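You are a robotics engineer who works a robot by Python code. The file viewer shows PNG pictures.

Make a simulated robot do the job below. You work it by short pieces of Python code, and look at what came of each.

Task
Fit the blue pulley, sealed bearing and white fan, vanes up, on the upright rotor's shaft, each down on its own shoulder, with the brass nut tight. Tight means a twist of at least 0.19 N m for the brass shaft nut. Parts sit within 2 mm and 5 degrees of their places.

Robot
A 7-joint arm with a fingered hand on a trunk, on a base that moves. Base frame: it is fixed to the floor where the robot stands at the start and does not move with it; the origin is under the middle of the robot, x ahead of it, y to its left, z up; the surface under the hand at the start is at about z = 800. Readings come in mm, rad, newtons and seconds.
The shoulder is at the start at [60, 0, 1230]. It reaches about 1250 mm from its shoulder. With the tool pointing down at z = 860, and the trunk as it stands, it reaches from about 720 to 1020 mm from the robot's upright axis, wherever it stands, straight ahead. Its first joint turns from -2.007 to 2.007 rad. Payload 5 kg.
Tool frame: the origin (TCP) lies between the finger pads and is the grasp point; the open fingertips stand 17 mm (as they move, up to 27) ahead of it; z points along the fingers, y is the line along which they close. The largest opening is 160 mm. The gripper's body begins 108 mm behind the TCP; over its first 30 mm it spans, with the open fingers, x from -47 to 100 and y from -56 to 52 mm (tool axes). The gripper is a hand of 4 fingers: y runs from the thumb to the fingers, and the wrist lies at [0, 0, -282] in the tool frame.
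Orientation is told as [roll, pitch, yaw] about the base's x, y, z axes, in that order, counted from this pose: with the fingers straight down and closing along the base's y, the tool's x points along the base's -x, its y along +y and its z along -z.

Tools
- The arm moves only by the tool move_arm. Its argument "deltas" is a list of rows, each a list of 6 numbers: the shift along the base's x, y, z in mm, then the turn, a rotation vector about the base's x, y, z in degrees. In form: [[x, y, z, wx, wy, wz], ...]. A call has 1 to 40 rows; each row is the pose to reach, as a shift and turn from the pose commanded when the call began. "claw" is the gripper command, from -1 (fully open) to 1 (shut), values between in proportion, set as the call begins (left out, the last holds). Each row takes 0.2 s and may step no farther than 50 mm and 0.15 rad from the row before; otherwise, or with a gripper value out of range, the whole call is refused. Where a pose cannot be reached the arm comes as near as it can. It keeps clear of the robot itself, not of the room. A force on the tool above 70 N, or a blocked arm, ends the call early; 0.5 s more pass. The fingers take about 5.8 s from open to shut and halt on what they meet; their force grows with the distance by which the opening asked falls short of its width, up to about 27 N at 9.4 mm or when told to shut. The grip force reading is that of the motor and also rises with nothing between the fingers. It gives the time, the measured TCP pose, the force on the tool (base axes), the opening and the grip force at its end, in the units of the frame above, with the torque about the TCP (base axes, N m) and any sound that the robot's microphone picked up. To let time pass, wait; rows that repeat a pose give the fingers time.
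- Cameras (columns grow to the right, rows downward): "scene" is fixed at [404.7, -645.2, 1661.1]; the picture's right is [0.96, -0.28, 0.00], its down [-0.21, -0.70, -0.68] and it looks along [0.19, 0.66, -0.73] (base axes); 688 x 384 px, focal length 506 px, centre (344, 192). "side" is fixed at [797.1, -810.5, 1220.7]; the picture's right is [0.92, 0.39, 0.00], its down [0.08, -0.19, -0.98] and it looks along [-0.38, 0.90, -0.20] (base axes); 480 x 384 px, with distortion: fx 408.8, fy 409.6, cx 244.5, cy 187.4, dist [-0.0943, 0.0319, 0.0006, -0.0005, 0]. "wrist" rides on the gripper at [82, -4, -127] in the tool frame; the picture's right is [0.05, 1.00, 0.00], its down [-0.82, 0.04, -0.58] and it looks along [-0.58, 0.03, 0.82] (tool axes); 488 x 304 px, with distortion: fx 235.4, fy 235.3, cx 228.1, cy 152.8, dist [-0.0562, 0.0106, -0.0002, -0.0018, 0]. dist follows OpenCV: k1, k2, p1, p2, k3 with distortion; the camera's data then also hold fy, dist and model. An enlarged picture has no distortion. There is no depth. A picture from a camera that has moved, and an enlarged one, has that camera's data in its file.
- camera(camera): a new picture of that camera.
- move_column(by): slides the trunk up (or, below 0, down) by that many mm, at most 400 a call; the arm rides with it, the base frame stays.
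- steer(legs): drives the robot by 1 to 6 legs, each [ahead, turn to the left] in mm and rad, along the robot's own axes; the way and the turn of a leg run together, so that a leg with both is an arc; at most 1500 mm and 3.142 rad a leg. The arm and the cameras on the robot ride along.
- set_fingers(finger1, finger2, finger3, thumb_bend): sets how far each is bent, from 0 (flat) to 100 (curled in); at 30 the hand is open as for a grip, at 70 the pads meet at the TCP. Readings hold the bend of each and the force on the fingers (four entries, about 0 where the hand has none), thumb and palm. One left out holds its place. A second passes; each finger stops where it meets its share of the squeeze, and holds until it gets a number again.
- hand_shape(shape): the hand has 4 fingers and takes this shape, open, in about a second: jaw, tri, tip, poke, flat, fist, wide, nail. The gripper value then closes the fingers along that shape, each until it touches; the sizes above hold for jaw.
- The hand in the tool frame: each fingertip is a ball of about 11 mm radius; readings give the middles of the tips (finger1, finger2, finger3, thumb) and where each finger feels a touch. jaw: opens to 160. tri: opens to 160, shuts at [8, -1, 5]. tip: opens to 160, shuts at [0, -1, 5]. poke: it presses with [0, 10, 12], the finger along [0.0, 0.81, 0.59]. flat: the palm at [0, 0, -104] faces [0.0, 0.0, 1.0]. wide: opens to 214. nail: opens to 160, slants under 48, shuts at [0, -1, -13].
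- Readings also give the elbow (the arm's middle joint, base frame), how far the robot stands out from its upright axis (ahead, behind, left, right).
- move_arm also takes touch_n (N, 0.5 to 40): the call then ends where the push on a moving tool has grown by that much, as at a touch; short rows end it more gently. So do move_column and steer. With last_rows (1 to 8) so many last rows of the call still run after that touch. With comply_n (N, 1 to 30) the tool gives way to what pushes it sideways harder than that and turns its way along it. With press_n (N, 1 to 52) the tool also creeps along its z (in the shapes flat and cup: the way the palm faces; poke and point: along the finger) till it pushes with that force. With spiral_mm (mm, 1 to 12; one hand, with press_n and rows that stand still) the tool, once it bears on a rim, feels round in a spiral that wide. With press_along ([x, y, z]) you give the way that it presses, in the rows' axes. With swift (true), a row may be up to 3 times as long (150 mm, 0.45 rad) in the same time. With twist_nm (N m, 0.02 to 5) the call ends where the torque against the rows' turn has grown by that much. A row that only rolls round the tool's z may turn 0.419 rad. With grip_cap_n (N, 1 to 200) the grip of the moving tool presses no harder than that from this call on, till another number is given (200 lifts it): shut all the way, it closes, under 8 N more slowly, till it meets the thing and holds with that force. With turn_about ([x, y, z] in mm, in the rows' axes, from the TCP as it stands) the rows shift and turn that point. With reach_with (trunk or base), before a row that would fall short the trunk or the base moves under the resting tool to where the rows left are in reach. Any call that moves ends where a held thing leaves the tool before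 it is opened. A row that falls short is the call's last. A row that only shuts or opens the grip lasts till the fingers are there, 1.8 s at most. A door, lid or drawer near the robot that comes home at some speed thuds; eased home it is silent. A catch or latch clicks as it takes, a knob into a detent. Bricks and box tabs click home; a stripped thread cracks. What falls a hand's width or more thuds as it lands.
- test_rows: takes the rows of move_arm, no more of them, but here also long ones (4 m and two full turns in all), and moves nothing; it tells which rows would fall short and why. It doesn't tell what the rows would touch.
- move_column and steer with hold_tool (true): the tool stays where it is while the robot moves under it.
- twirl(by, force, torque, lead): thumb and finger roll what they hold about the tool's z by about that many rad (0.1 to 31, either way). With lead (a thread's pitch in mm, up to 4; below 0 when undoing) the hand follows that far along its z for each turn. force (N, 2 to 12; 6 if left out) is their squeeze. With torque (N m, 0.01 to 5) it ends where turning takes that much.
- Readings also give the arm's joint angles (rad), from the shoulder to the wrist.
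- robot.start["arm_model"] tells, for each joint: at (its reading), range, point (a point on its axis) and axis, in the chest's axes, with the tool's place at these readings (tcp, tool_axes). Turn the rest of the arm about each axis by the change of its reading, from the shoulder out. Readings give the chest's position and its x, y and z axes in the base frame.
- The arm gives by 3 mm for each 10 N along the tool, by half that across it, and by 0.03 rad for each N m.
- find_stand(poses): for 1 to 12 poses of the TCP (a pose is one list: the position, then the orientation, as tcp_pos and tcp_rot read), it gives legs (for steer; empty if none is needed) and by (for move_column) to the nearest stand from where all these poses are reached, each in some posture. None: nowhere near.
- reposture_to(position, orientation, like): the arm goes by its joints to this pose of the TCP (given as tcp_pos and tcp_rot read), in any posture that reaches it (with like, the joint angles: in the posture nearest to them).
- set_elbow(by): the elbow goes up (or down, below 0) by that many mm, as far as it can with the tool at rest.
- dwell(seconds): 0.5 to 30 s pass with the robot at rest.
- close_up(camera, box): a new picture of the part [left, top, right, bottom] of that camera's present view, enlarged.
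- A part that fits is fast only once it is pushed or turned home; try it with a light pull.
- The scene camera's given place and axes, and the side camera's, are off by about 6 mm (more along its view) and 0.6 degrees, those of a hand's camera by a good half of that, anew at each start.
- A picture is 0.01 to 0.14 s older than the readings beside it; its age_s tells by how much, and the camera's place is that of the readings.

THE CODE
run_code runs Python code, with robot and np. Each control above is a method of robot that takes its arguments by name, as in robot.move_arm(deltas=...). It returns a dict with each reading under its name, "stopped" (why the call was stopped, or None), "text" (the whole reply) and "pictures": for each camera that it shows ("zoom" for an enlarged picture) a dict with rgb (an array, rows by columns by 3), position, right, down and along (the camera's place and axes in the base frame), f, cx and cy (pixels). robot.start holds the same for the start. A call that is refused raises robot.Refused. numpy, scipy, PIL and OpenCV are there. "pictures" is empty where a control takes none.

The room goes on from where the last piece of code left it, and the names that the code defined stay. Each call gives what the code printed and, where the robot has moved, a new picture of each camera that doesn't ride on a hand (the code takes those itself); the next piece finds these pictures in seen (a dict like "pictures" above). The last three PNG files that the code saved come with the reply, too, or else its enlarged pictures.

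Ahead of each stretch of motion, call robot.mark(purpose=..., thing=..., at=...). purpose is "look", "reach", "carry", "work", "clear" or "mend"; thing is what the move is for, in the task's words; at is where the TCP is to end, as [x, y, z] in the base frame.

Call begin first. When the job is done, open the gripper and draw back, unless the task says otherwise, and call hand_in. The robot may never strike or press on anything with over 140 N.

Request:
begin()

```text
The code runs in /workdir/runs/start0.
t: 0.0
tcp_pos: [465.9, 436.9, 1214.8]
tcp_rot: [0.0, -0.001, 0.001]
ft_force: [0.2, 1.1, -0.7]
ft_torque: [0.04, -0.03, 0.0]
width: 160.1
grasp_force: 0.0
shape: jaw
bend: [30.0, 30.0, 30.0, 30.0]
finger forces: [0.1, 0.0, 0.0, 0.0, 0.1, 0.0]
fingertips: [[30.0, 90.0, 7.1], [0.0, 89.8, 7.0], [-30.4, 90.1, 6.8], [-0.6, -91.2, 4.0]]
joint angles: [-0.511, 0.297, 0.374, 1.834, -0.124, 1.033, -0.637]
elbow: [213.6, 104.6, 1696.9]
trunk travel left (down, up): [-585.0, 405.0]
robot x, y, heading: [-0.3, 0.2, 0.003]
stands out: [531.0, 310.0, 539.0, 350.0]
chest position: [0.9, 0.1, 1229.5]
chest axes: [[1.0, 0.0, -0.0001], [0.0, 1.0, -0.0002], [0.0001, 0.0002, 1.0]]
at 0 s; pictures: scene, side
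```

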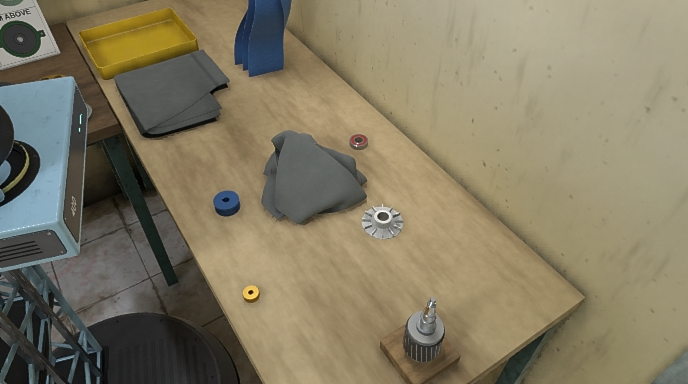

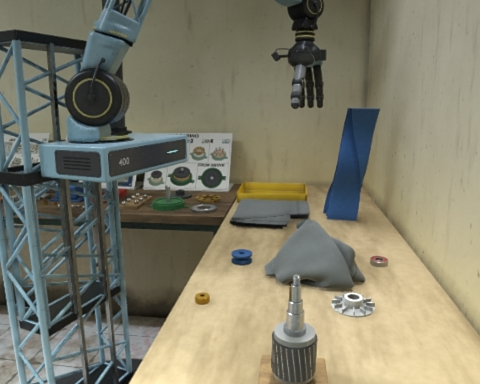

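```python
from PIL import Image
import json
print({k:v for k,v in robot.start.items() if k not in('pictures','text')})
for n,p in robot.start['pictures'].items():
    print(n,{k:v for k,v in p.items() if k!='rgb'})
Z={}
def zoom(cam,box,name):
    r=robot.close_up(camera=cam,box=box)
    p=r['pictures']['zoom']; Z[name]=p
    Image.fromarray(np.asarray(p['rgb']).astype('uint8')).save(name+'.png')
    print(name,p['rgb'].shape,{k:v for k,v in p.items() if k!='rgb'})
    return p
zoom('side',[240,264,360,384],'s_rotor')
zoom('scene',[370,284,480,384],'c_rotor')
zoom('side',[130,125,250,220],'s_poster')
```

```text
{'stopped': None, 't': 0.0, 'tcp_pos': [465.9, 436.9, 1214.8], 'tcp_rot': [0.0, -0.001, 0.001], 'ft_force': [0.2, 1.1, -0.7], 'ft_torque': [0.04, -0.03, 0.0], 'width': 160.1, 'grasp_force': 0.0, 'shape': 'jaw', 'bend': [30.0, 30.0, 30.0, 30.0], 'finger forces': [0.1, 0.0, 0.0, 0.0, 0.1, 0.0], 'fingertips': [[30.0, 90.0, 7.1], [0.0, 89.8, 7.0], [-30.4, 90.1, 6.8], [-0.6, -91.2, 4.0]], 'joint angles': [-0.511, 0.297, 0.374, 1.834, -0.124, 1.033, -0.637], 'elbow': [213.6, 104.6, 1696.9], 'trunk travel left (down, up)': [-585.0, 405.0], 'robot x, y, heading': [-0.3, 0.2, 0.003], 'stands out': [531.0, 310.0, 539.0, 350.0], 'chest position': [0.9, 0.1, 1229.5], 'chest axes': [[1.0, 0.0, -0.0001], [0.0, 1.0, -0.0002], [0.0001, 0.0002, 1.0]], 'arm_model': {'at': [-0.51138, 0.29618, 0.3728, 1.83469, -0.12479, 1.03323, -0.63757], 'range': [[-1.95477, 1.95477], [-0.31416, 2.70526], [-2.56563, 2.56563], [0.03491, 2.56563], [-2.86234, 2.86234], [-2.00713, 2.00713], [-3.00197, 3.00197]], 'point': [[59.9, -0.2, -99.9], [59.9, -0.3, 0.1], [98.0, 21.1, 143.3], [212.8, 103.5, 465.8], [305.6, 219.7, 427.2], [465.9, 436.0, 266.9], [465.9, 436.0, 196.9]], 'axis': [[0.0001, 0.0002, -1.0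], [-0.4894, 0.8721, 0.0002], [0.2545, 0.1426, 0.9565], [-0.7596, 0.6417, 0.1064], [0.5115, 0.6903, -0.5117], [-0.8037, 0.5951, -0.0005], [0.0006, -0.0001, -1.0]], 'slides': [False, False, False, False, False, False, False], 'tcp': [466.1, 436.0, -14.9], 'tool_axes': [[-1.0, -0.0002, -0.0006], [-0.0002, 1.0, -0.0001], [0.0006, -0.0001, -1.0]]}}
scene {'position': array([ 404.7, -645.2, 1661.1]), 'right': array([ 0.9586, -0.2847,  0.    ]), 'down': array([-0.2078, -0.6999, -0.6833]), 'along': array([ 0.1945,  0.6551, -0.7301]), 'f': 506.1, 'cx': 344.0, 'cy': 192.0, 'age_s': 0.099}
wrist {'position': array([ 383.6,  432. , 1341.7]), 'right': array([-5.210e-02,  9.987e-01, -8.000e-04]), 'down': array([0.8145, 0.0429, 0.5786]), 'along': array([ 0.5778,  0.0295, -0.8156]), 'f': 235.4, 'cx': 228.1, 'cy': 152.8, 'fy': 235.3, 'dist': array([-0.0562,  0.0106, -0.0002, -0.0018,  0.    ]), 'model': 'radial', 'age_s': 0.085}
side {'position': array([ 797.1, -810.5, 1220.7]), 'right': array([0.9218, 0.3877, 0.    ]), 'down': array([ 0.0787, -0.187 , -0.9792]), 'along': array([-0.3797,  0.9026, -0.2029]), 'f': 408.8, 'cx': 244.5, 'cy': 187.4, 'fy': 409.6, 'dist': array([-0.0943,  0.0319,  0.0006, -0.0005,  0.    ]), 'model': 'radial', 'age_s': 0.095}
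s_rotor (384, 480, 3) {'position': array([ 797.1, -810.5, 1220.7]), 'right': array([0.9218, 0.3877, 0.    ]), 'down': array([ 0.0787, -0.187 , -0.9792]), 'along': array([-0.3797,  0.9026, -0.2029]), 'f': 1256.6, 'cx': 64.3, 'cy': -235.9, 'age_s': 0.095}
c_rotor (384, 688, 3) {'position': array([ 404.7, -645.2, 1661.1]), 'right': array([ 0.9586, -0.2847,  0.    ]), 'down': array([-0.2078, -0.6999, -0.6833]), 'along': array([ 0.1945,  0.6551, -0.7301]), 'f': 1943.5, 'cx': 33.0, 'cy': -353.3, 'age_s': 0.099}
s_poster (384, 480, 3) {'position': array([ 797.1, -810.5, 1220.7]), 'right': array([0.9218, 0.3877, 0.    ]), 'down': array([ 0.0787, -0.187 , -0.9792]), 'along': array([-0.3797,  0.9026, -0.2029]), 'f': 1620.2, 'cx': 457.9, 'cy': 251.6, 'age_s': 0.095}
at 0 s; pictures: s_rotor.png, c_rotor.png, s_poster.png
```

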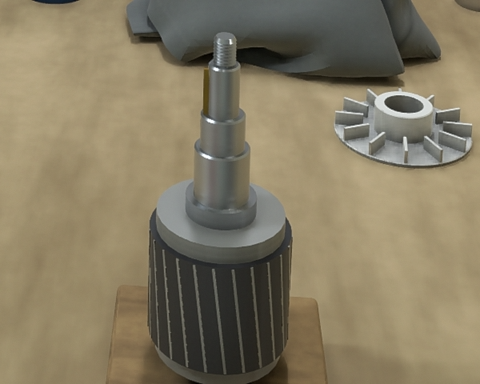

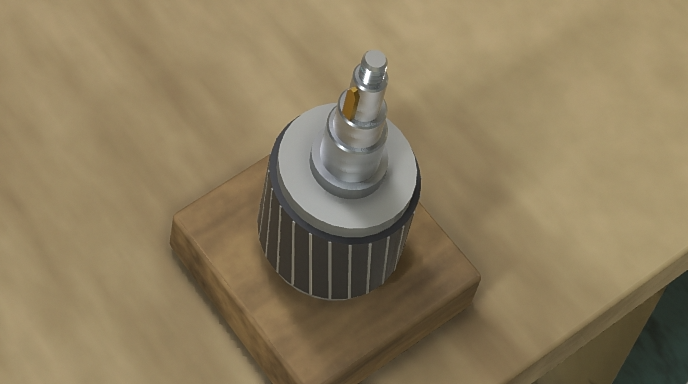

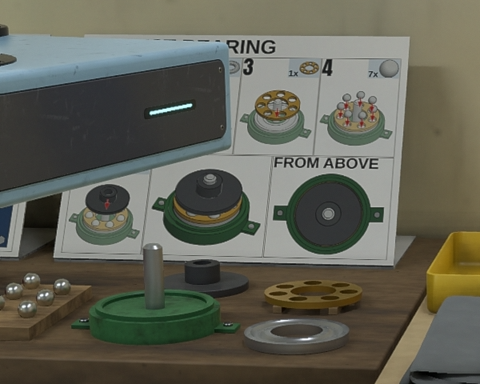

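```python
import cv2
def zoomc(cam,u,v,name,k=6):
    W,H=(688,384) if cam=='scene' else ((480,384) if cam=='side' else (488,304))
    w,h=W/k,H/k
    l=min(max(u-w/2,0),W-w); t=min(max(v-h/2,0),H-h)
    r=robot.close_up(camera=cam,box=[l,t,l+w,t+h])
    p=r['pictures']['zoom']; Z[name]=p
    return p
def save(name,img,s=1):
    img=np.asarray(img).astype('uint8')
    if s!=1: img=cv2.resize(img,None,fx=s,fy=s,interpolation=cv2.INTER_CUBIC)
    Image.fromarray(img).save(name+'.png')
a=[zoomc('scene',227,203,'c_pul',10),zoomc('scene',359,142,'c_brg',10),zoomc('scene',383,221,'c_fan',8),zoomc('scene',251,294,'c_nut',10)]
save('m1',np.vstack([np.hstack([a[0]['rgb'],a[1]['rgb']]),np.hstack([a[2]['rgb'],a[3]['rgb']])]))
b=[zoomc('side',242,257,'s_pul',10),zoomc('side',379,261,'s_brg',10),zoomc('side',353,303,'s_fan',8),zoomc('side',202,298,'s_nut',10)]
save('m2',np.vstack([np.hstack([b[0]['rgb'],b[1]['rgb']]),np.hstack([b[2]['rgb'],b[3]['rgb']])]))
c=[zoomc('scene',428,316,'c_sh',8),zoomc('side',295,304,'s_sh',6)]
save('m3',np.hstack([c[0]['rgb'],c[1]['rgb']]),1.5)
for n in Z: print(n,Z[n]['f'],Z[n]['cx'],Z[n]['cy'])
```

```text
s_rotor 1256.6 64.3 -235.9
c_rotor 1943.5 33.0 -353.3
s_poster 1620.2 457.9 251.6
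c_pul 5061.3 1514.0 82.0
c_brg 5061.3 194.0 692.0
c_fan 4049.0 32.0 -40.0
c_nut 5061.3 1274.0 -828.0
s_pul 4057.0 264.9 -499.5
s_brg 3919.9 -1069.1 -522.7
s_fan 3136.0 -606.3 -706.9
s_nut 3985.6 658.1 -893.3
c_sh 4049.0 -328.0 -800.0
s_sh 2380.9 -59.0 -493.8
at 0 s; pictures: m1.png, m2.png, m3.png
```

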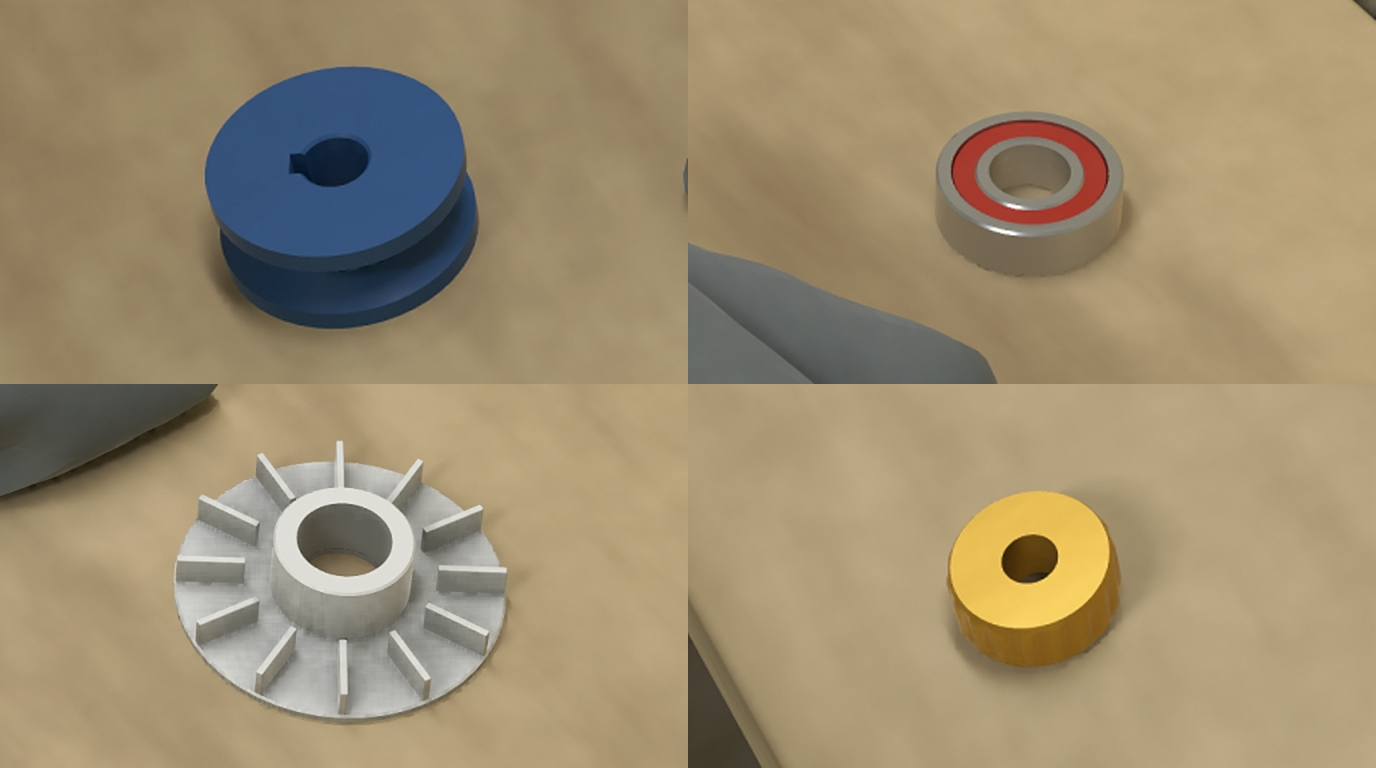

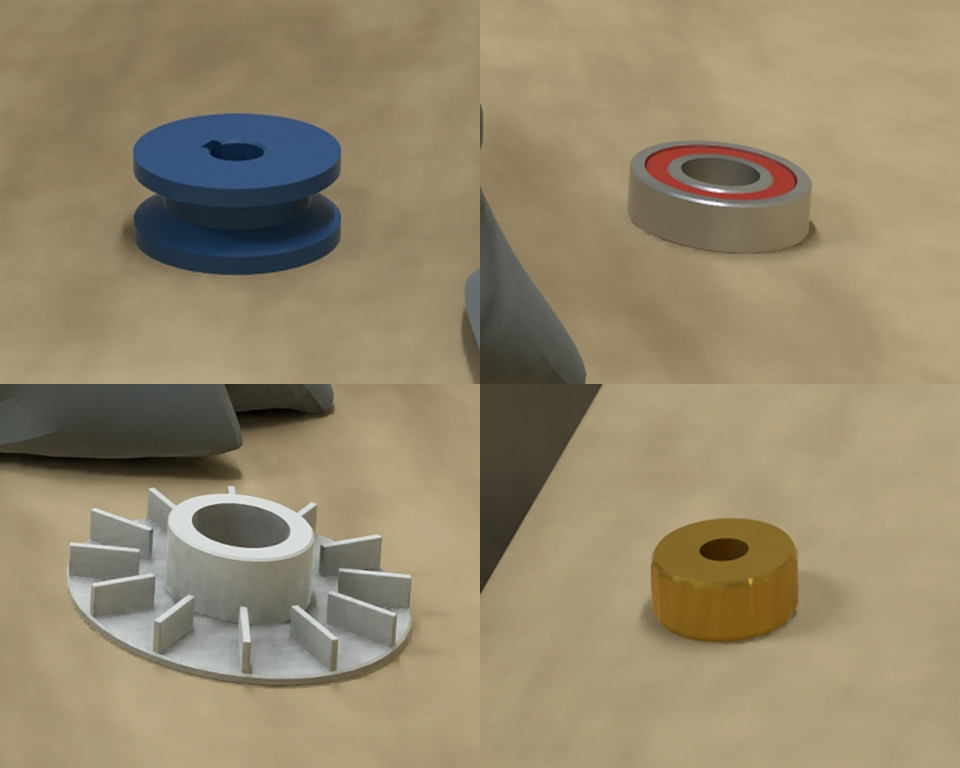

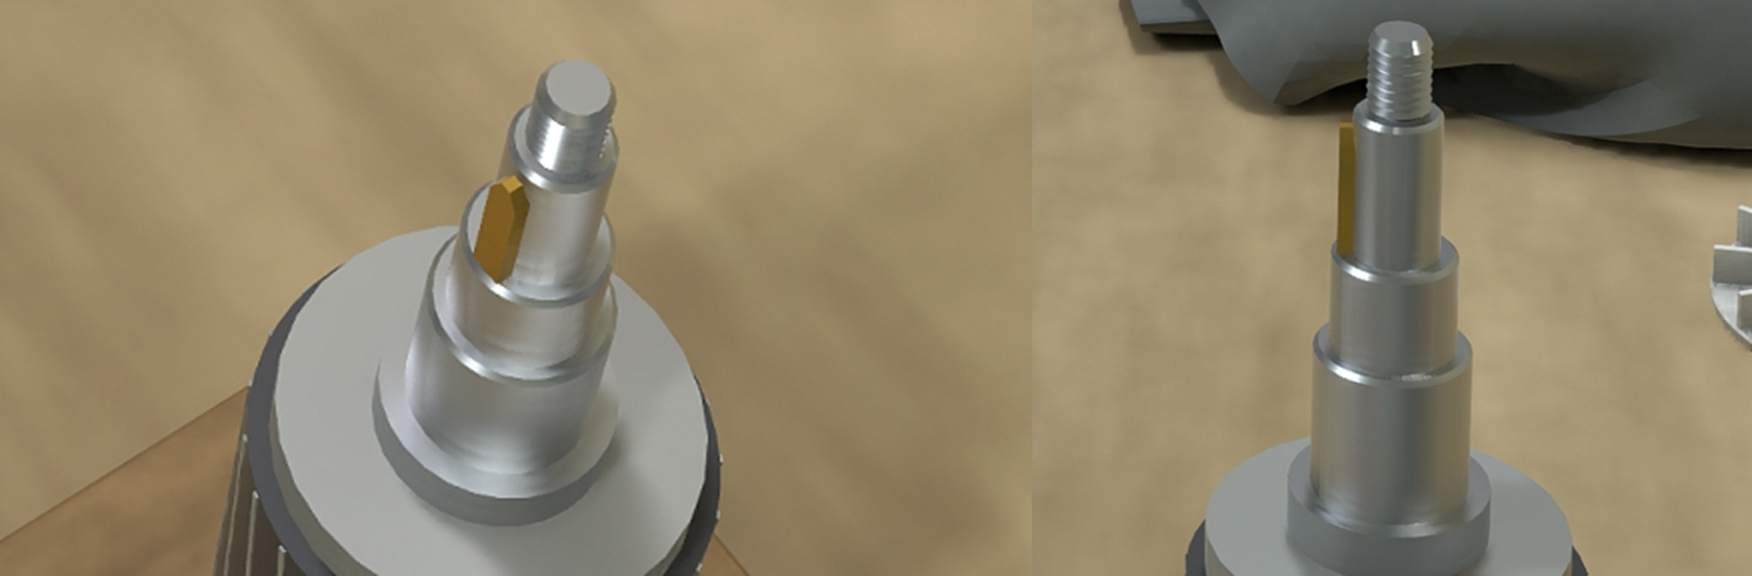

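```python
def ray(p,u,v):
    if 'dist' in p:
        K=np.array([[p['f'],0,p['cx']],[0,p['fy'],p['cy']],[0,0,1]])
        x,y=cv2.undistortPoints(np.array([[[u,v]]],float),K,np.array(p['dist'],float))[0,0]
    else:
        x=(u-p['cx'])/p['f']; y=(v-p['cy'])/p['f']
    d=np.array(p['along'])+x*np.array(p['right'])+y*np.array(p['down'])
    return np.array(p['position'],float),d/np.linalg.norm(d)
def proj(p,X):
    X=np.atleast_2d(X)-np.array(p['position'])
    z=X@np.array(p['along']); x=X@np.array(p['right'])/z; y=X@np.array(p['down'])/z
    if 'dist' in p:
        k1,k2,p1,p2,k3=p['dist']; r2=x*x+y*y; s=1+k1*r2+k2*r2*r2
        x,y=x*s+2*p1*x*y+p2*(r2+2*x*x),y*s+p1*(r2+2*y*y)+2*p2*x*y
        return np.c_[p['cx']+p['f']*x,p['cy']+p['fy']*y]
    return np.c_[p['cx']+p['f']*x,p['cy']+p['f']*y]
def tri(*rs):
    A=np.zeros((3,3));b=np.zeros(3)
    for o,d in rs:
        M=np.eye(3)-np.outer(d,d);A+=M;b+=M@o
    X=np.linalg.solve(A,b)
    return X,[np.linalg.norm(np.cross(X-o,d)) for o,d in rs]
def onz(p,u,v,z):
    o,d=ray(p,u,v); return o+d*(z-o[2])/d[2]
np.set_printoptions(precision=2,suppress=True)
obs={'pul':(('c_pul',336,161),('s_pul',237,151),260,207),
'brg':(('c_brg',1030-688,171),('s_brg',721-480,174),187,182),
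'fan':(('c_fan',344,540-384),('s_fan',240,525-384),141,147),
'nut':(('c_nut',1030-688,558-384),('s_nut',724-480,549-384),168,147),
'sh':(('c_sh',577/1.5,87/1.5),('s_sh',1400/1.5-688,30/1.5),86/1.5,65/1.5)}
P={}
for k,(a,b,wa,wb) in obs.items():
    X,e=tri(ray(Z[a[0]],*a[1:]),ray(Z[b[0]],*b[1:]));P[k]=X
    da=(X-Z[a[0]]['position'])@Z[a[0]]['along'];db=(X-Z[b[0]]['position'])@Z[b[0]]['along']
    print(k,X,np.array(e),'dia',wa*da/Z[a[0]]['f'],wb*db/Z[b[0]]['f'])
```

```text
pul [370.92 173.76 810.95] [3.87 3.87] dia 59.10780536702932 57.82695736865662
brg [728.88 299.44 798.35] [5.27 5.27] dia 48.46644122285457 51.69612991511131
fan [697.55  28.14 807.76] [4.23 4.23] dia 39.04024873706596 41.181840212438836
nut [383.72 -76.98 800.72] [2.97 2.97] dia 33.07111017226076 33.3514235758691
sh [ 654.83 -288.98  982.02] [2.54 2.54] dia 11.01354660049892 10.431907868403833
at 0 s; pictures: none, as the robot has not moved
```

```python
w0=robot.camera(camera='wrist')
print(w0.keys())
save('w0',w0['pictures']['wrist']['rgb'],2)
p=zoomc('side',305,65,'s_hand0',3.5); save('h0',p['rgb'],2)
save('sc',robot.start['pictures']['scene']['rgb'],2)
```

```text
dict_keys(['stopped', 'text', 'taken', 'pictures'])
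at 0 s; pictures: w0.png, h0.png, sc.png
```

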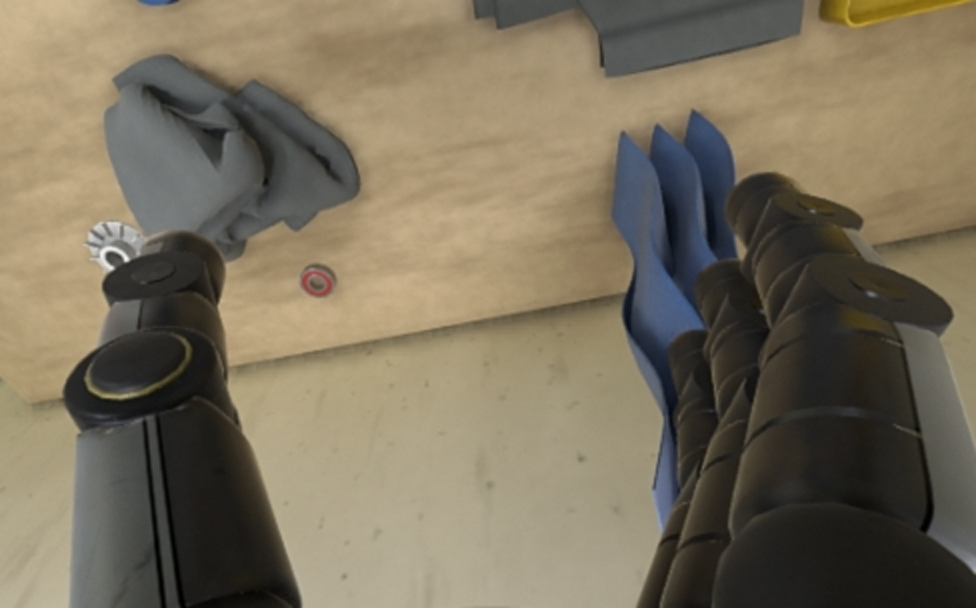

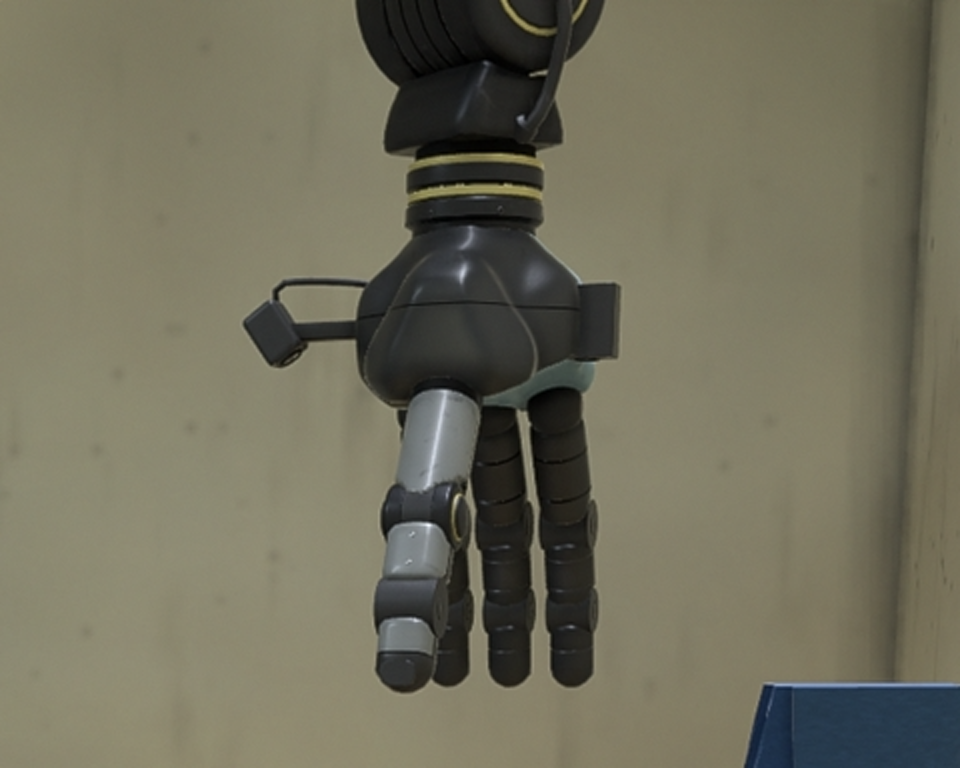

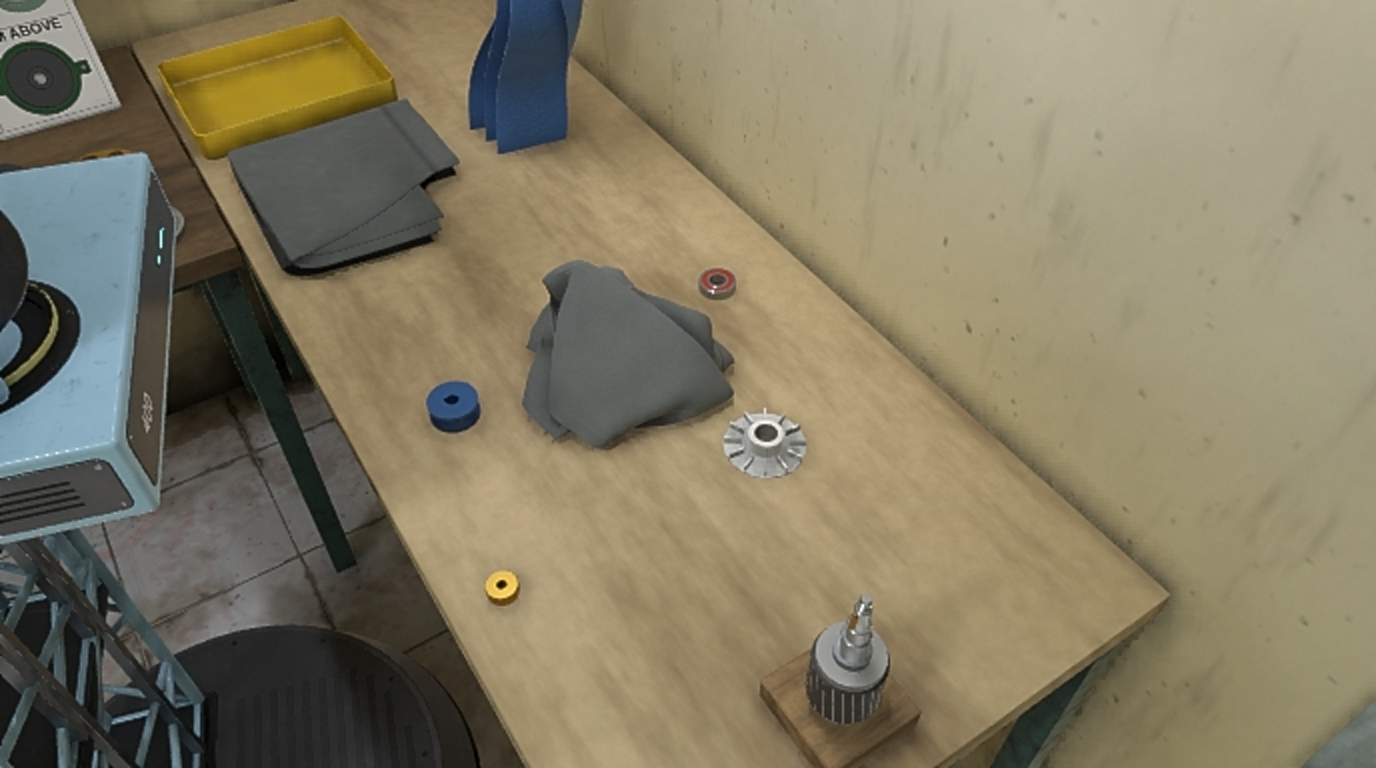

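```python
from scipy.optimize import least_squares
from scipy.ndimage import map_coordinates, gaussian_filter
from scipy.spatial.transform import Rotation as Rot
def circ(C,r,n=90,a0=0,a1=360):
    a=np.radians(np.linspace(a0,a1,n,endpoint=False))
    return np.asarray(C)+r*np.c_[np.cos(a),np.sin(a),0*a]
def edgepts(p,C,r,w=6,a0=0,a1=360,n=90,sig=1.0):
    img=gaussian_filter(np.asarray(p['rgb'],float),(sig,sig,0))
    q=proj(p,circ(C,r,n,a0,a1)); q2=proj(p,circ(C,r,n,a0+0.5,a1+0.5))
    t=q2-q;t/=np.linalg.norm(t,axis=1)[:,None];nn=np.c_[t[:,1],-t[:,0]]
    s=np.arange(-w,w+.01,.25);out=[];st=[]
    H,W=img.shape[:2]
    for a,b in zip(q,nn):
        pts=a+s[:,None]*b
        if pts.min()<1 or pts[:,0].max()>W-2 or pts[:,1].max()>H-2: continue
        v=np.stack([map_coordinates(img[...,c],[pts[:,1]-.5,pts[:,0]-.5],order=3,prefilter=False) for c in range(3)],1)
        g=np.linalg.norm(np.gradient(v,axis=0),axis=1);i=g.argmax()
        if 0<i<len(s)-1: out.append(pts[i]);st.append(g[i])
    return np.array(out),np.array(st)
def fitcirc(p,C,r,ws=(7,4,2.5),a0=0,a1=360,fixr=False):
    C=np.array(C,float)
    for w in ws:
        e,st=edgepts(p,C,r,w,a0,a1)
        X=np.array([onz(p,u,v,C[2]) for u,v in e])
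        f=lambda x:np.hypot(X[:,0]-x[0],X[:,1]-x[1])-(r if fixr else x[2])
        s=least_squares(f,[C[0],C[1],r],loss='cauchy',f_scale=.12)
        C[:2]=s.x[:2]; r=r if fixr else s.x[2]
    return C,r,np.median(abs(s.fun)),e
def overlay(p,circs,s=2,pts=None,lines=None):
    img=cv2.resize(np.asarray(p['rgb']).astype('uint8'),None,fx=s,fy=s,interpolation=cv2.INTER_CUBIC).copy()
    for C,r in circs:
        q=proj(p,circ(C,r,60))*s-.5
        for a in q: cv2.circle(img,(int(round(a[0])),int(round(a[1]))),1,(0,255,0),-1)
    if pts is not None:
        for a in proj(p,np.array(pts))*s-.5: cv2.drawMarker(img,(int(round(a[0])),int(round(a[1]))),(255,0,255),cv2.MARKER_CROSS,8,1)
    if lines is not None:
        for A,B in lines:
            a,b=proj(p,np.array([A,B]))*s-.5
            cv2.line(img,tuple(int(round(x)) for x in a),tuple(int(round(x)) for x in b),(255,0,0),1,cv2.LINE_AA)
    return img
F={}
rr={'pul':29.2,'brg':21,'fan':13.4,'nut':15.7,'sh':4.2}
ims={'c':[],'s':[]}
for k,(a,b,wa,wb) in obs.items():
    for o in (a,b):
        p=Z[o[0]];C=onz(p,o[1],o[2],P[k][2])
        C,r,m,e=fitcirc(p,C,rr[k],ws=(5,3,2.5));F[o[0]]=(C,r)
        print(o[0],C,round(r,2),round(m,3),len(e))
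        ims[o[0][0]].append(overlay(p,[(C,r)],1))
for k in 'cs':
    l=ims[k]+[ims[k][0]*0]
    save('o'+k,np.vstack([np.hstack(l[:3]),np.hstack(l[3:])]))
```

```text
c_pul [367.88 170.49 810.95] 29.09 0.111 88
s_pul [371.8  180.4  810.95] 29.33 0.082 88
c_brg [723.57 294.58 798.35] 20.45 0.092 90
s_brg [732.29 310.44 798.35] 20.85 0.063 85
c_fan [693.72  24.96 807.76] 13.21 0.052 90
s_fan [700.55  34.13 807.76] 13.44 0.043 90
c_nut [381.63 -79.78 800.72] 15.53 0.037 90
s_nut [384.86 -73.46 800.72] 15.69 0.049 80
c_sh [ 652.63 -290.82  982.02] 4.06 0.018 90
s_sh [ 656.29 -285.63  982.02] 4.14 0.038 88
at 0 s; pictures: os.png
```

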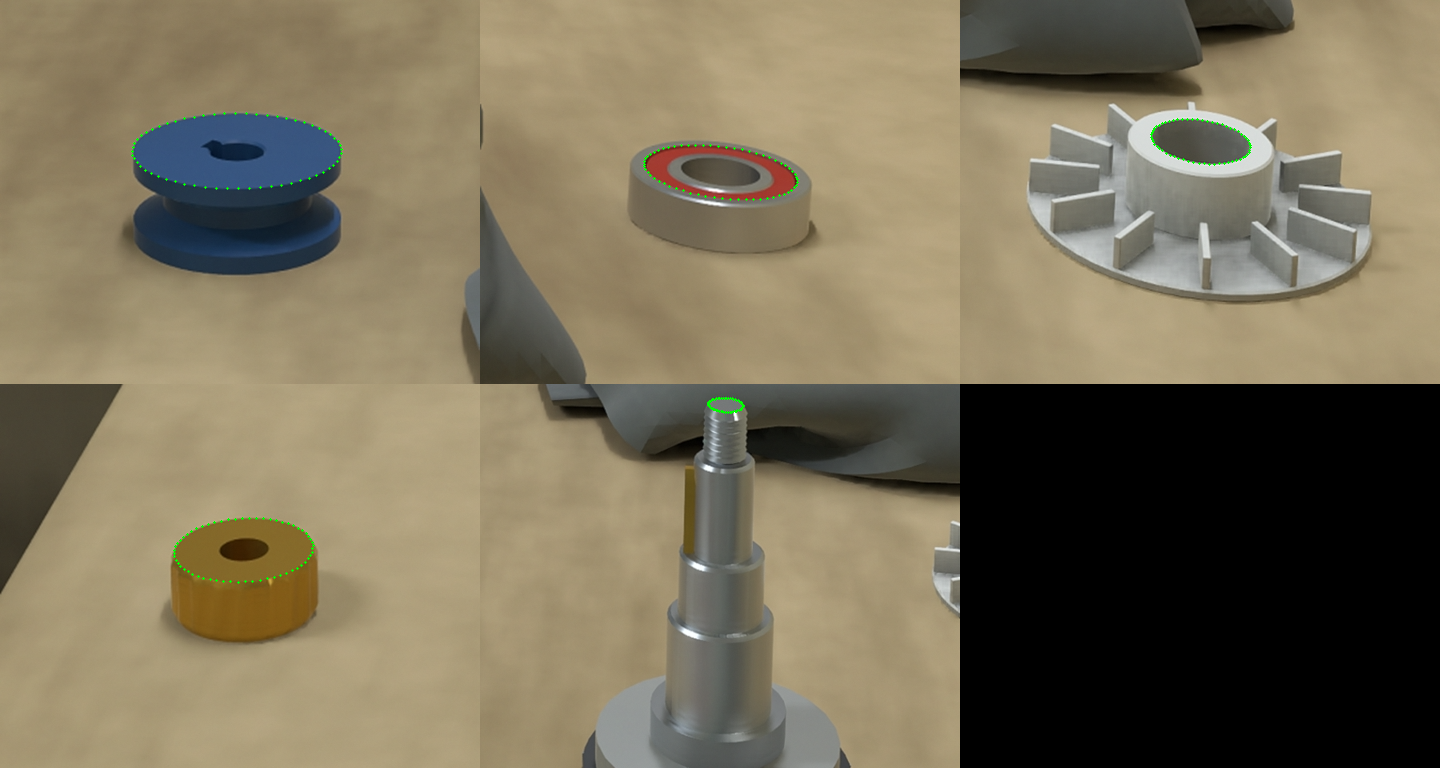

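```python
def sil(p,C,u,v):
    o,d=ray(p,u,v);dh=d[:2];t=(C[:2]-o[:2])@dh/(dh@dh);X=o+t*d
    return round(np.linalg.norm(X[:2]-C[:2]),2),round(X[2]-C[2],2)
def front(p,C,r,u,v):
    o,d=ray(p,u,v);dh=d[:2];t=(C[:2]-o[:2])@dh/(dh@dh);X=o+t*d
    e=np.linalg.norm(X[:2]-C[:2]);t-=np.sqrt(r*r-e*e)/np.linalg.norm(dh)
    return round((o+t*d)[2]-C[2],2)
p=Z['s_pul'];C=F['s_pul'][0];print('pul',[front(p,C,29.3,237,v) for v in (189,206,256,274)],sil(p,C,164,205))
p=Z['s_brg'];C=F['s_brg'][0];print('brg',sil(p,C,629-480,190),sil(p,C,811-480,205),front(p,C,24.7,720-480,250))
p=Z['s_nut'];C=F['s_nut'][0];print('nut',sil(p,C,651-480,590-384),sil(p,C,798-480,580-384),front(p,C,16.5,727-480,641-384),sil(p,C,700-480,550-384))
p=Z['s_fan'];C=F['s_fan'][0];print('fan hub',sil(p,C,167,550-384),sil(p,C,313,570-384),front(p,C,20,238,622-384),'disc',sil(p,C,68,570-384),sil(p,C,412,615-384),[front(p,C,47,246,v-384) for v in (640,671,677,683)])
p=Z['s_sh'];C=F['s_sh'][0]
g=lambda u,v:(u/1.5-688,v/1.5)
print('r',[ (sil(p,C,*g(a,v)),sil(p,C,*g(b,v))) for a,b,v in [(1367,1433,70),(1353,1443,160),(1331,1458,300),(1312,1471,430),(1287,1490,510),(1206,1571,540)]])
print('z',[front(p,C,r,*g(u,v)) for r,u,v in [(5.3,1400,55),(6.4,1399,124),(7.5,1399,134),(7.5,1396,268),(9.8,1396,275),(10.8,1396,284),(10.8,1393,372),(12.5,1393,378),(13.5,1393,387),(13.5,1390,527),(17.5,1390,542)]])
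```

```text
pul [np.float64(-0.04), np.float64(-4.97), np.float64(-19.52), np.float64(-24.77)] (np.float64(20.6), np.float64(-16.04))
brg (np.float64(24.58), np.float64(-8.61)) (np.float64(24.87), np.float64(-6.46)) -13.82
nut (np.float64(16.75), np.float64(-8.82)) (np.float64(16.6), np.float64(-8.26)) -13.95 (np.float64(5.46), np.float64(0.23))
fan hub (np.float64(19.75), np.float64(-10.14)) (np.float64(20.1), np.float64(-10.45)) -19.12 disc (np.float64(46.84), np.float64(-19.2)) (np.float64(47.11), np.float64(-19.0)) [np.float64(-10.0), np.float64(-19.02), np.float64(-20.77), np.float64(-22.52)]
r [((np.float64(5.26), np.float64(-6.95)), (np.float64(5.3), np.float64(-6.29))), ((np.float64(7.15), np.float64(-22.74)), (np.float64(7.34), np.float64(-21.78))), ((np.float64(10.16), np.float64(-47.66)), (np.float64(10.45), np.float64(-46.17))), ((np.float64(12.77), np.float64(-71.19)), (np.float64(13.24), np.float64(-69.16))), ((np.float64(16.61), np.float64(-85.97)), (np.float64(16.76), np.float64(-83.25))), ((np.float64(29.97), np.float64(-91.89)), (np.float64(30.08), np.float64(-86.92)))]
z [np.float64(-1.69), np.float64(-13.02), np.float64(-14.22), np.float64(-37.46), np.float64(-37.49), np.float64(-38.54), np.float64(-53.96), np.float64(-54.08), np.float64(-55.1), np.float64(-79.88), np.float64(-80.13)]
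at 0 s; pictures: none, as the robot has not moved
```

```python
sc=robot.start['pictures']['scene'];sd=robot.start['pictures']['side']
print('back edge',[onz(sc,u/2,v/2,787) for u,v in [(580,62),(1168,597)]])
print('front edge',[onz(sc,u/2,v/2,787) for u,v in [(135,45),(520,760)]])
print('cloth',[onz(sc,u/2,v/2,790)[:2] for u,v in [(524,405),(555,440),(600,448),(690,420),(732,398),(734,362),(712,325),(640,292),(530,335)]])
print('cloth top',tri(ray(sc,290,131),ray(sd,309,219)))
print('blue',[onz(sc,u/2,v/2,790)[:2] for u,v in [(470,125),(498,152),(567,138)]])
for yaw in (0,-0.8,-1.6):
    poses=[[697,28,815,0,0,yaw],[728,299,805,0,0,yaw],[371,174,810,0,0,yaw],[384,-77,805,0,0,yaw],[655,-289,1030,0,0,yaw],[655,-289,920,0,0,yaw]]
    print(yaw,robot.find_stand(poses=poses)['text'])
    for q in poses: print('   ',q[:3],robot.find_stand(poses=[q])['text'])
```

```text
back edge [array([674.61, 902.98, 787.  ]), array([1010.2, -272.3,  787. ])]
front edge [array([ -48.04, 1177.18,  787.  ]), array([ 367.57, -252.21,  787.  ])]
cloth [array([445.52, 158.52]), array([469.41,  96.45]), array([515.12,  70.78]), array([622.94,  81.84]), array([679.49, 100.45]), array([700.14, 155.41]), array([694.12, 224.48]), array([623.69, 309.65]), array([473.34, 271.39])]
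cloth top (array([541.83, 250.01, 908.77]), [np.float64(1.0816330871594988), np.float64(1.0816330871593096)])
blue [array([469.36, 759.69]), array([499.16, 674.72]), array([606.11, 681.81])]
0 legs: []
by: 0.0
    [697, 28, 815] legs: []
by: 0.0
    [728, 299, 805] legs: []
by: 0.0
    [371, 174, 810] legs: []
by: 0.0
    [384, -77, 805] legs: []
by: 0.0
    [655, -289, 1030] legs: []
by: 0.0
    [655, -289, 920] legs: []
by: 0.0
-0.8 legs: []
by: 0.0
    [697, 28, 815] legs: []
by: 0.0
    [728, 299, 805] legs: []
by: 0.0
    [371, 174, 810] legs: []
by: 0.0
    [384, -77, 805] legs: []
by: 0.0
    [655, -289, 1030] legs: []
by: 0.0
    [655, -289, 920] legs: []
by: 0.0
-1.6 legs: []
by: 0.0
    [697, 28, 815] legs: []
by: 0.0
    [728, 299, 805] legs: []
by: 0.0
    [371, 174, 810] legs: []
by: 0.0
    [384, -77, 805] legs: []
by: 0.0
    [655, -289, 1030] legs: []
by: 0.0
    [655, -289, 920] legs: []
by: 0.0
at 0 s; pictures: scene, side
```

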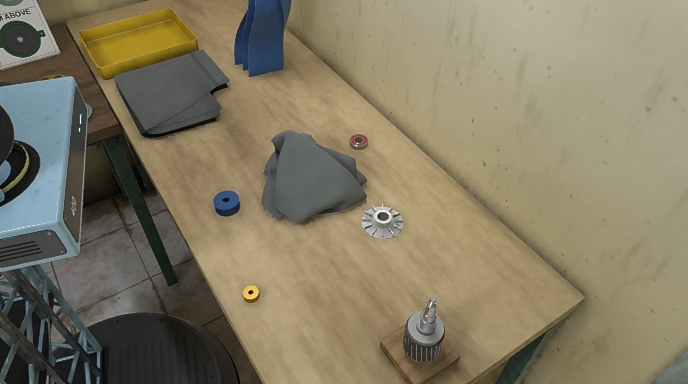

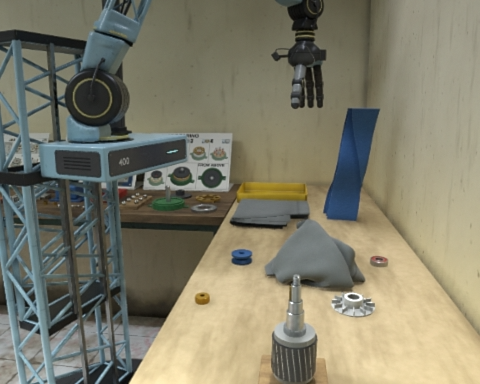

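```python
R0=np.diag([-1.,1,-1])
def Rtool(rot): return Rot.from_euler('xyz',rot).as_matrix()@R0
def tips(r): return np.array(r['tcp_pos'])+np.array(r['fingertips'])@Rtool(r['tcp_rot']).T
st=robot.start
a=zoomc('wrist',159,140,'w0_brg',8);b=zoomc('wrist',57,125,'w0_fan',6);c=zoomc('wrist',78,0,'w0_pul',6)
save('m1',np.hstack([a['rgb'],b['rgb'],c['rgb']]))
p=zoomc('side',307,90,'s_hand1',8)
T=tips(st);print(T,proj(p,T))
img=overlay(p,[],2,pts=T)
for t in T:
    q=proj(p,t)[0]*2;d=(t-p['position'])@p['along']
    cv2.circle(img,(int(q[0]),int(q[1])),int(2*11*p['f']/d),(0,255,0),1)
save('m2',img)
p=Z['c_fan'];C=F['c_fan'][0]
for u,v in [(178,560),(506,570),(339,442),(260,455),(420,461),(201,497),(481,507),(244,564),(439,567),(343,641)]:
    X=onz(p,u,v-384,C[2]-10)-C;print(round(np.hypot(*X[:2]),1),round(np.degrees(np.arctan2(X[1],X[0]))%30,1))
```

```text
[[ 435.82  526.87 1207.67]
 [ 465.82  526.7  1207.8 ]
 [ 496.22  527.03 1208.03]
 [ 466.6   345.7  1210.8 ]] [[186.06 328.63]
 [255.68 328.59]
 [327.74 328.29]
 [138.03 324.66]]
45.7 12.1
45.3 10.2
45.0 11.8
45.4 11.6
44.8 11.0
45.6 11.4
45.0 10.6
27.4 14.3
26.7 10.3
27.8 10.7
at 0 s; pictures: m1.png, m2.png
```

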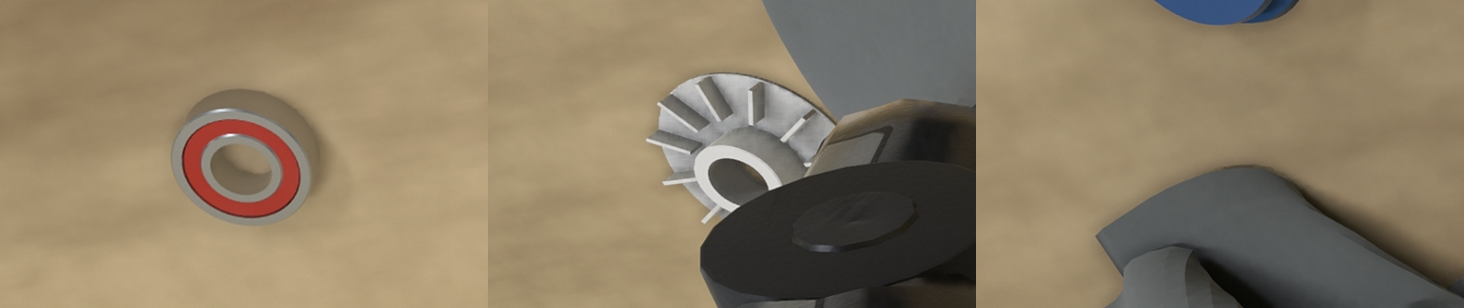

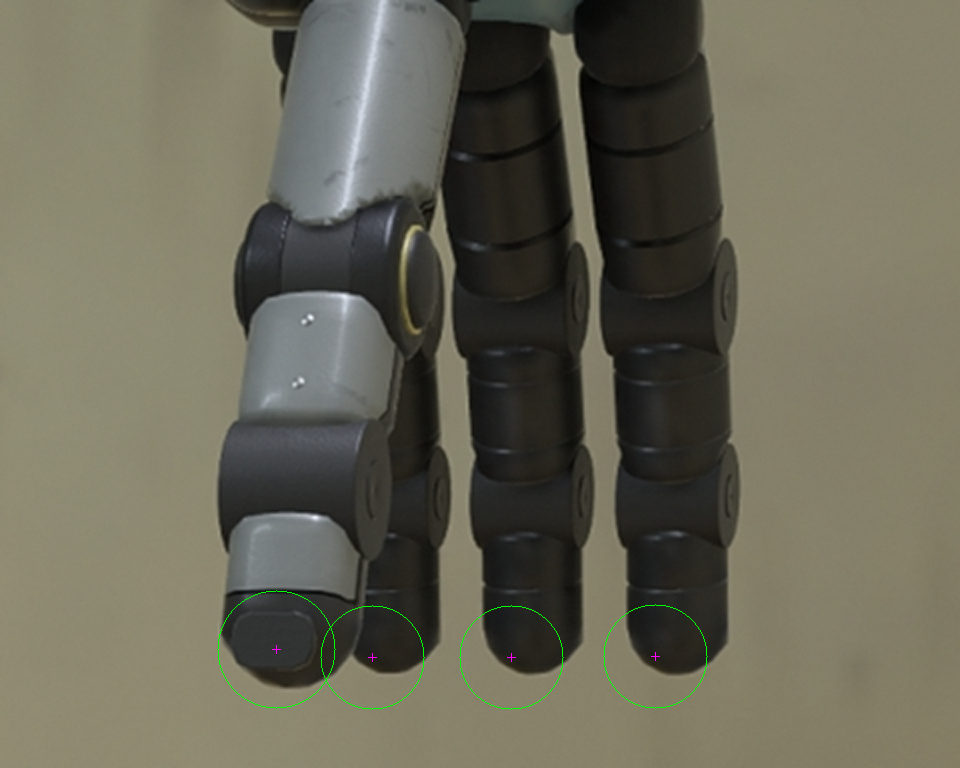

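```python
OBS=[]  # (cam, pic, Rtool or None, u, v, name or xyz, sigma_mm)
CAL={'scene':np.zeros(6),'side':np.zeros(6),'wrist':np.zeros(6)}
def cor(p,cam,Rt=None,c=None):
    c=CAL[cam] if c is None else c
    dp,dr=c[:3],np.radians(c[3:])
    if cam=='wrist': dp=Rt@dp;dr=Rt@dr
    M=Rot.from_rotvec(dr).as_matrix();q=dict(p)
    q['position']=np.array(p['position'])+dp
    for k in('right','down','along'): q[k]=M@np.array(p[k])
    return q
def addobs(cam,p,Rt,uv,name,sig=.3): OBS.append((cam,{k:v for k,v in p.items() if k!='rgb'},Rt,np.array(uv,float),name,sig))
EXTRA=[]
def BA(verbose=True):
    names=sorted({o[4] for o in OBS if isinstance(o[4],str)});cams=list(CAL)
    def res(x,det=False):
        c={k:x[6*i:6*i+6] for i,k in enumerate(cams)};X={n:x[18+3*i:21+3*i] for i,n in enumerate(names)};r=[]
        for cam,p,Rt,uv,n,s in OBS:
            q=cor(p,cam,Rt,c[cam]);Y=X[n] if isinstance(n,str) else n
            e=(proj(q,Y)[0]-uv)*((Y-q['position'])@q['along'])/q['f'];r+=list(e/s)
            if det and np.abs(e/s).max()>1.2: print('  res',cam,n,e)
        for k in cams:
            s=.6 if k=='wrist' else 1
            r+=list(c[k][:3]/(4*s))+list(c[k][3:]/(.4*s))
        for f in EXTRA: r+=list(np.atleast_1d(f(X)))
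        return np.array(r)
    x0=np.r_[np.concatenate([CAL[k] for k in cams]),np.concatenate([P[n] for n in names])]
    s=least_squares(res,x0);res(s.x,verbose)
    sd_=np.sqrt(np.diag(np.linalg.inv(s.jac.T@s.jac)))
    for i,k in enumerate(cams): CAL[k]=s.x[6*i:6*i+6]
    for i,n in enumerate(names):
        P[n]=s.x[18+3*i:21+3*i]
        if verbose: print(n,P[n],sd_[18+3*i:21+3*i])
    if verbose: print(CAL,'cost',s.cost)
for k in obs:
    for pre,cam in(('c_','scene'),('s_','side')):
        addobs(cam,Z[pre+k],None,proj(Z[pre+k],F[pre+k][0])[0],k,.2)
HT={'pul':24.8,'brg':13.9,'nut':14.0,'fan':21.0}
def flat(X):
    z=np.array([X[k][2]-HT[k] for k in HT]);return (z-z.mean())/.5
EXTRA.append(flat)
Rt=Rtool(st['tcp_rot'])
p=Z['w0_brg'];C,r,m,e=fitcirc(p,onz(p,241,168,798),20.6,ws=(5,3,2));print(C,r,m);addobs('wrist',p,Rt,proj(p,C)[0],'brg',.8)
p=Z['s_hand1']
addobs('side',p,None,(533/2,623/2),T[1],1.);addobs('side',p,None,(678/2,623/2),T[2],1.)
BA()
cur={'pos':np.array(st['tcp_pos']),'yaw':0.0}
def mkrows(wps,yaw=None,vmax=42,wmax=7.5,p0=None,y0=None,rad=40,yawspan=(0,1),nmin=1):
    p0=cur['pos'] if p0 is None else np.array(p0,float);y0=cur['yaw'] if y0 is None else y0
    dy=0 if yaw is None else yaw-y0
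    W=[p0]+[np.array(w,float) for w in wps];pts=[W[0]]
    for i in range(1,len(W)-1):
        a,b,c=W[i-1],W[i],W[i+1];la,lc=np.linalg.norm(a-b),np.linalg.norm(c-b)
        A=b+(a-b)*min(rad/la,.5);Cc=b+(c-b)*min(rad/lc,.5)
        pts+=[(1-t)**2*A+2*t*(1-t)*b+t*t*Cc for t in np.linspace(0,1,12)]
    pts.append(W[-1]);pts=np.array(pts);s=np.r_[0,np.cumsum(np.linalg.norm(np.diff(pts,axis=0),axis=1))]+np.arange(len(pts))*1e-9
    for n in range(nmin,41):
        i=np.arange(n);v=np.minimum(1,np.minimum(i+1,n-i)/3.);u=np.cumsum(v)/v.sum()
        X=np.stack([np.interp(u*s[-1],s,pts[:,k]) for k in range(3)],1)-p0
        Y=dy*np.clip((u-yawspan[0])/(yawspan[1]-yawspan[0]),0,1)
        if np.diff(np.r_[0,u]).max()*s[-1]<=vmax and np.abs(np.diff(np.r_[0,Y])).max()<=wmax: break
    return np.c_[X,0*Y,0*Y,Y].tolist()
def show(r):
    print({k:r.get(k) for k in('stopped','t','tcp_pos','tcp_rot','ft_force','ft_torque','width','grasp_force','finger forces','fingertips','joint angles')})
def go(wps,yaw=None,vmax=42,rad=40,yawspan=(0,1),nmin=1,**kw):
    global last
    rows=mkrows(wps,yaw,vmax,rad=rad,yawspan=yawspan,nmin=nmin)
    last=robot.move_arm(deltas=rows,**kw)
    if last['stopped']: cur['pos']=np.array(last['tcp_pos']);cur['yaw']=np.degrees(last['tcp_rot'][2])
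    else:
        cur['pos']=np.array(wps[-1],float)
        if yaw is not None: cur['yaw']=yaw
    show(last);return last
print(robot.test_rows(deltas=mkrows([[697,28,880]],-93.8))['text'])
def test(seq):
    rows=[list(np.array(q[:3],float)-cur['pos'])+[0,0,q[3]-cur['yaw']] for q in seq]
    print(robot.test_rows(deltas=rows)['text'])
test([[697,28,880,-94],[697,28,810,-94],[697,28,1030,-94],[655,-289,1030,-94],[655,-289,925,-94],[655,-289,1030,-94],[728,299,950,-20],[728,299,805,-20],[728,299,1030,-20],[655,-289,1030,-94]])
test([[655,-289,1030,-94],[371,174,950,-40],[371,174,810,-40],[371,174,1000,-40],[655,-289,1030,-94],[384,-77,900,-94],[384,-77,805,-94]])
```

```text
[742.12 258.38 798.  ] 20.35356663027427 0.04092545183177698
brg [730.23 262.87 808.65] [1.3  3.44 1.74]
fan [700.23   2.62 816.29] [1.59 2.73 1.83]
nut [393.31 -98.46 808.91] [2.07 2.61 1.85]
pul [381.61 144.16 819.65] [1.83 3.22 1.73]
sh [ 658.4 -302.8  984.7] [1.89 2.4  1.74]
{'scene': array([ 1.11, -0.1 , -3.27, -0.53, -0.41, -0.42]), 'side': array([ 0.83, -0.79, -2.69, -0.23,  0.23,  0.2 ]), 'wrist': array([ 1.38,  0.15,  0.95, -0.04,  0.19,  0.03])} cost 4.436583231577146
every row is in reach
fingertips at the last pose, as now bent (base frame): [[789.0, 51.0, 873.0], [787.0, 21.0, 873.0], [785.0, -9.0, 873.0], [605.0, 33.0, 876.0]]
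every row is in reach
fingertips at the last pose, as now bent (base frame): [[747.0, -266.0, 1023.0], [745.0, -296.0, 1023.0], [743.0, -326.0, 1023.0], [563.0, -283.0, 1026.0]]
would fall short: row 6, 7 (row 6: joint 4 at its end (1 is at the shoulder); short by 25.0 mm and 0.0 rad; another posture of the arm reaches the last pose; with reach_with the robot looks for a place from which the rows are in reach)
fingertips at the last pose, as now bent (base frame): [[476.0, -54.0, 798.0], [474.0, -84.0, 798.0], [472.0, -114.0, 798.0], [292.0, -71.0, 801.0]]
at 0 s; pictures: scene, side
```

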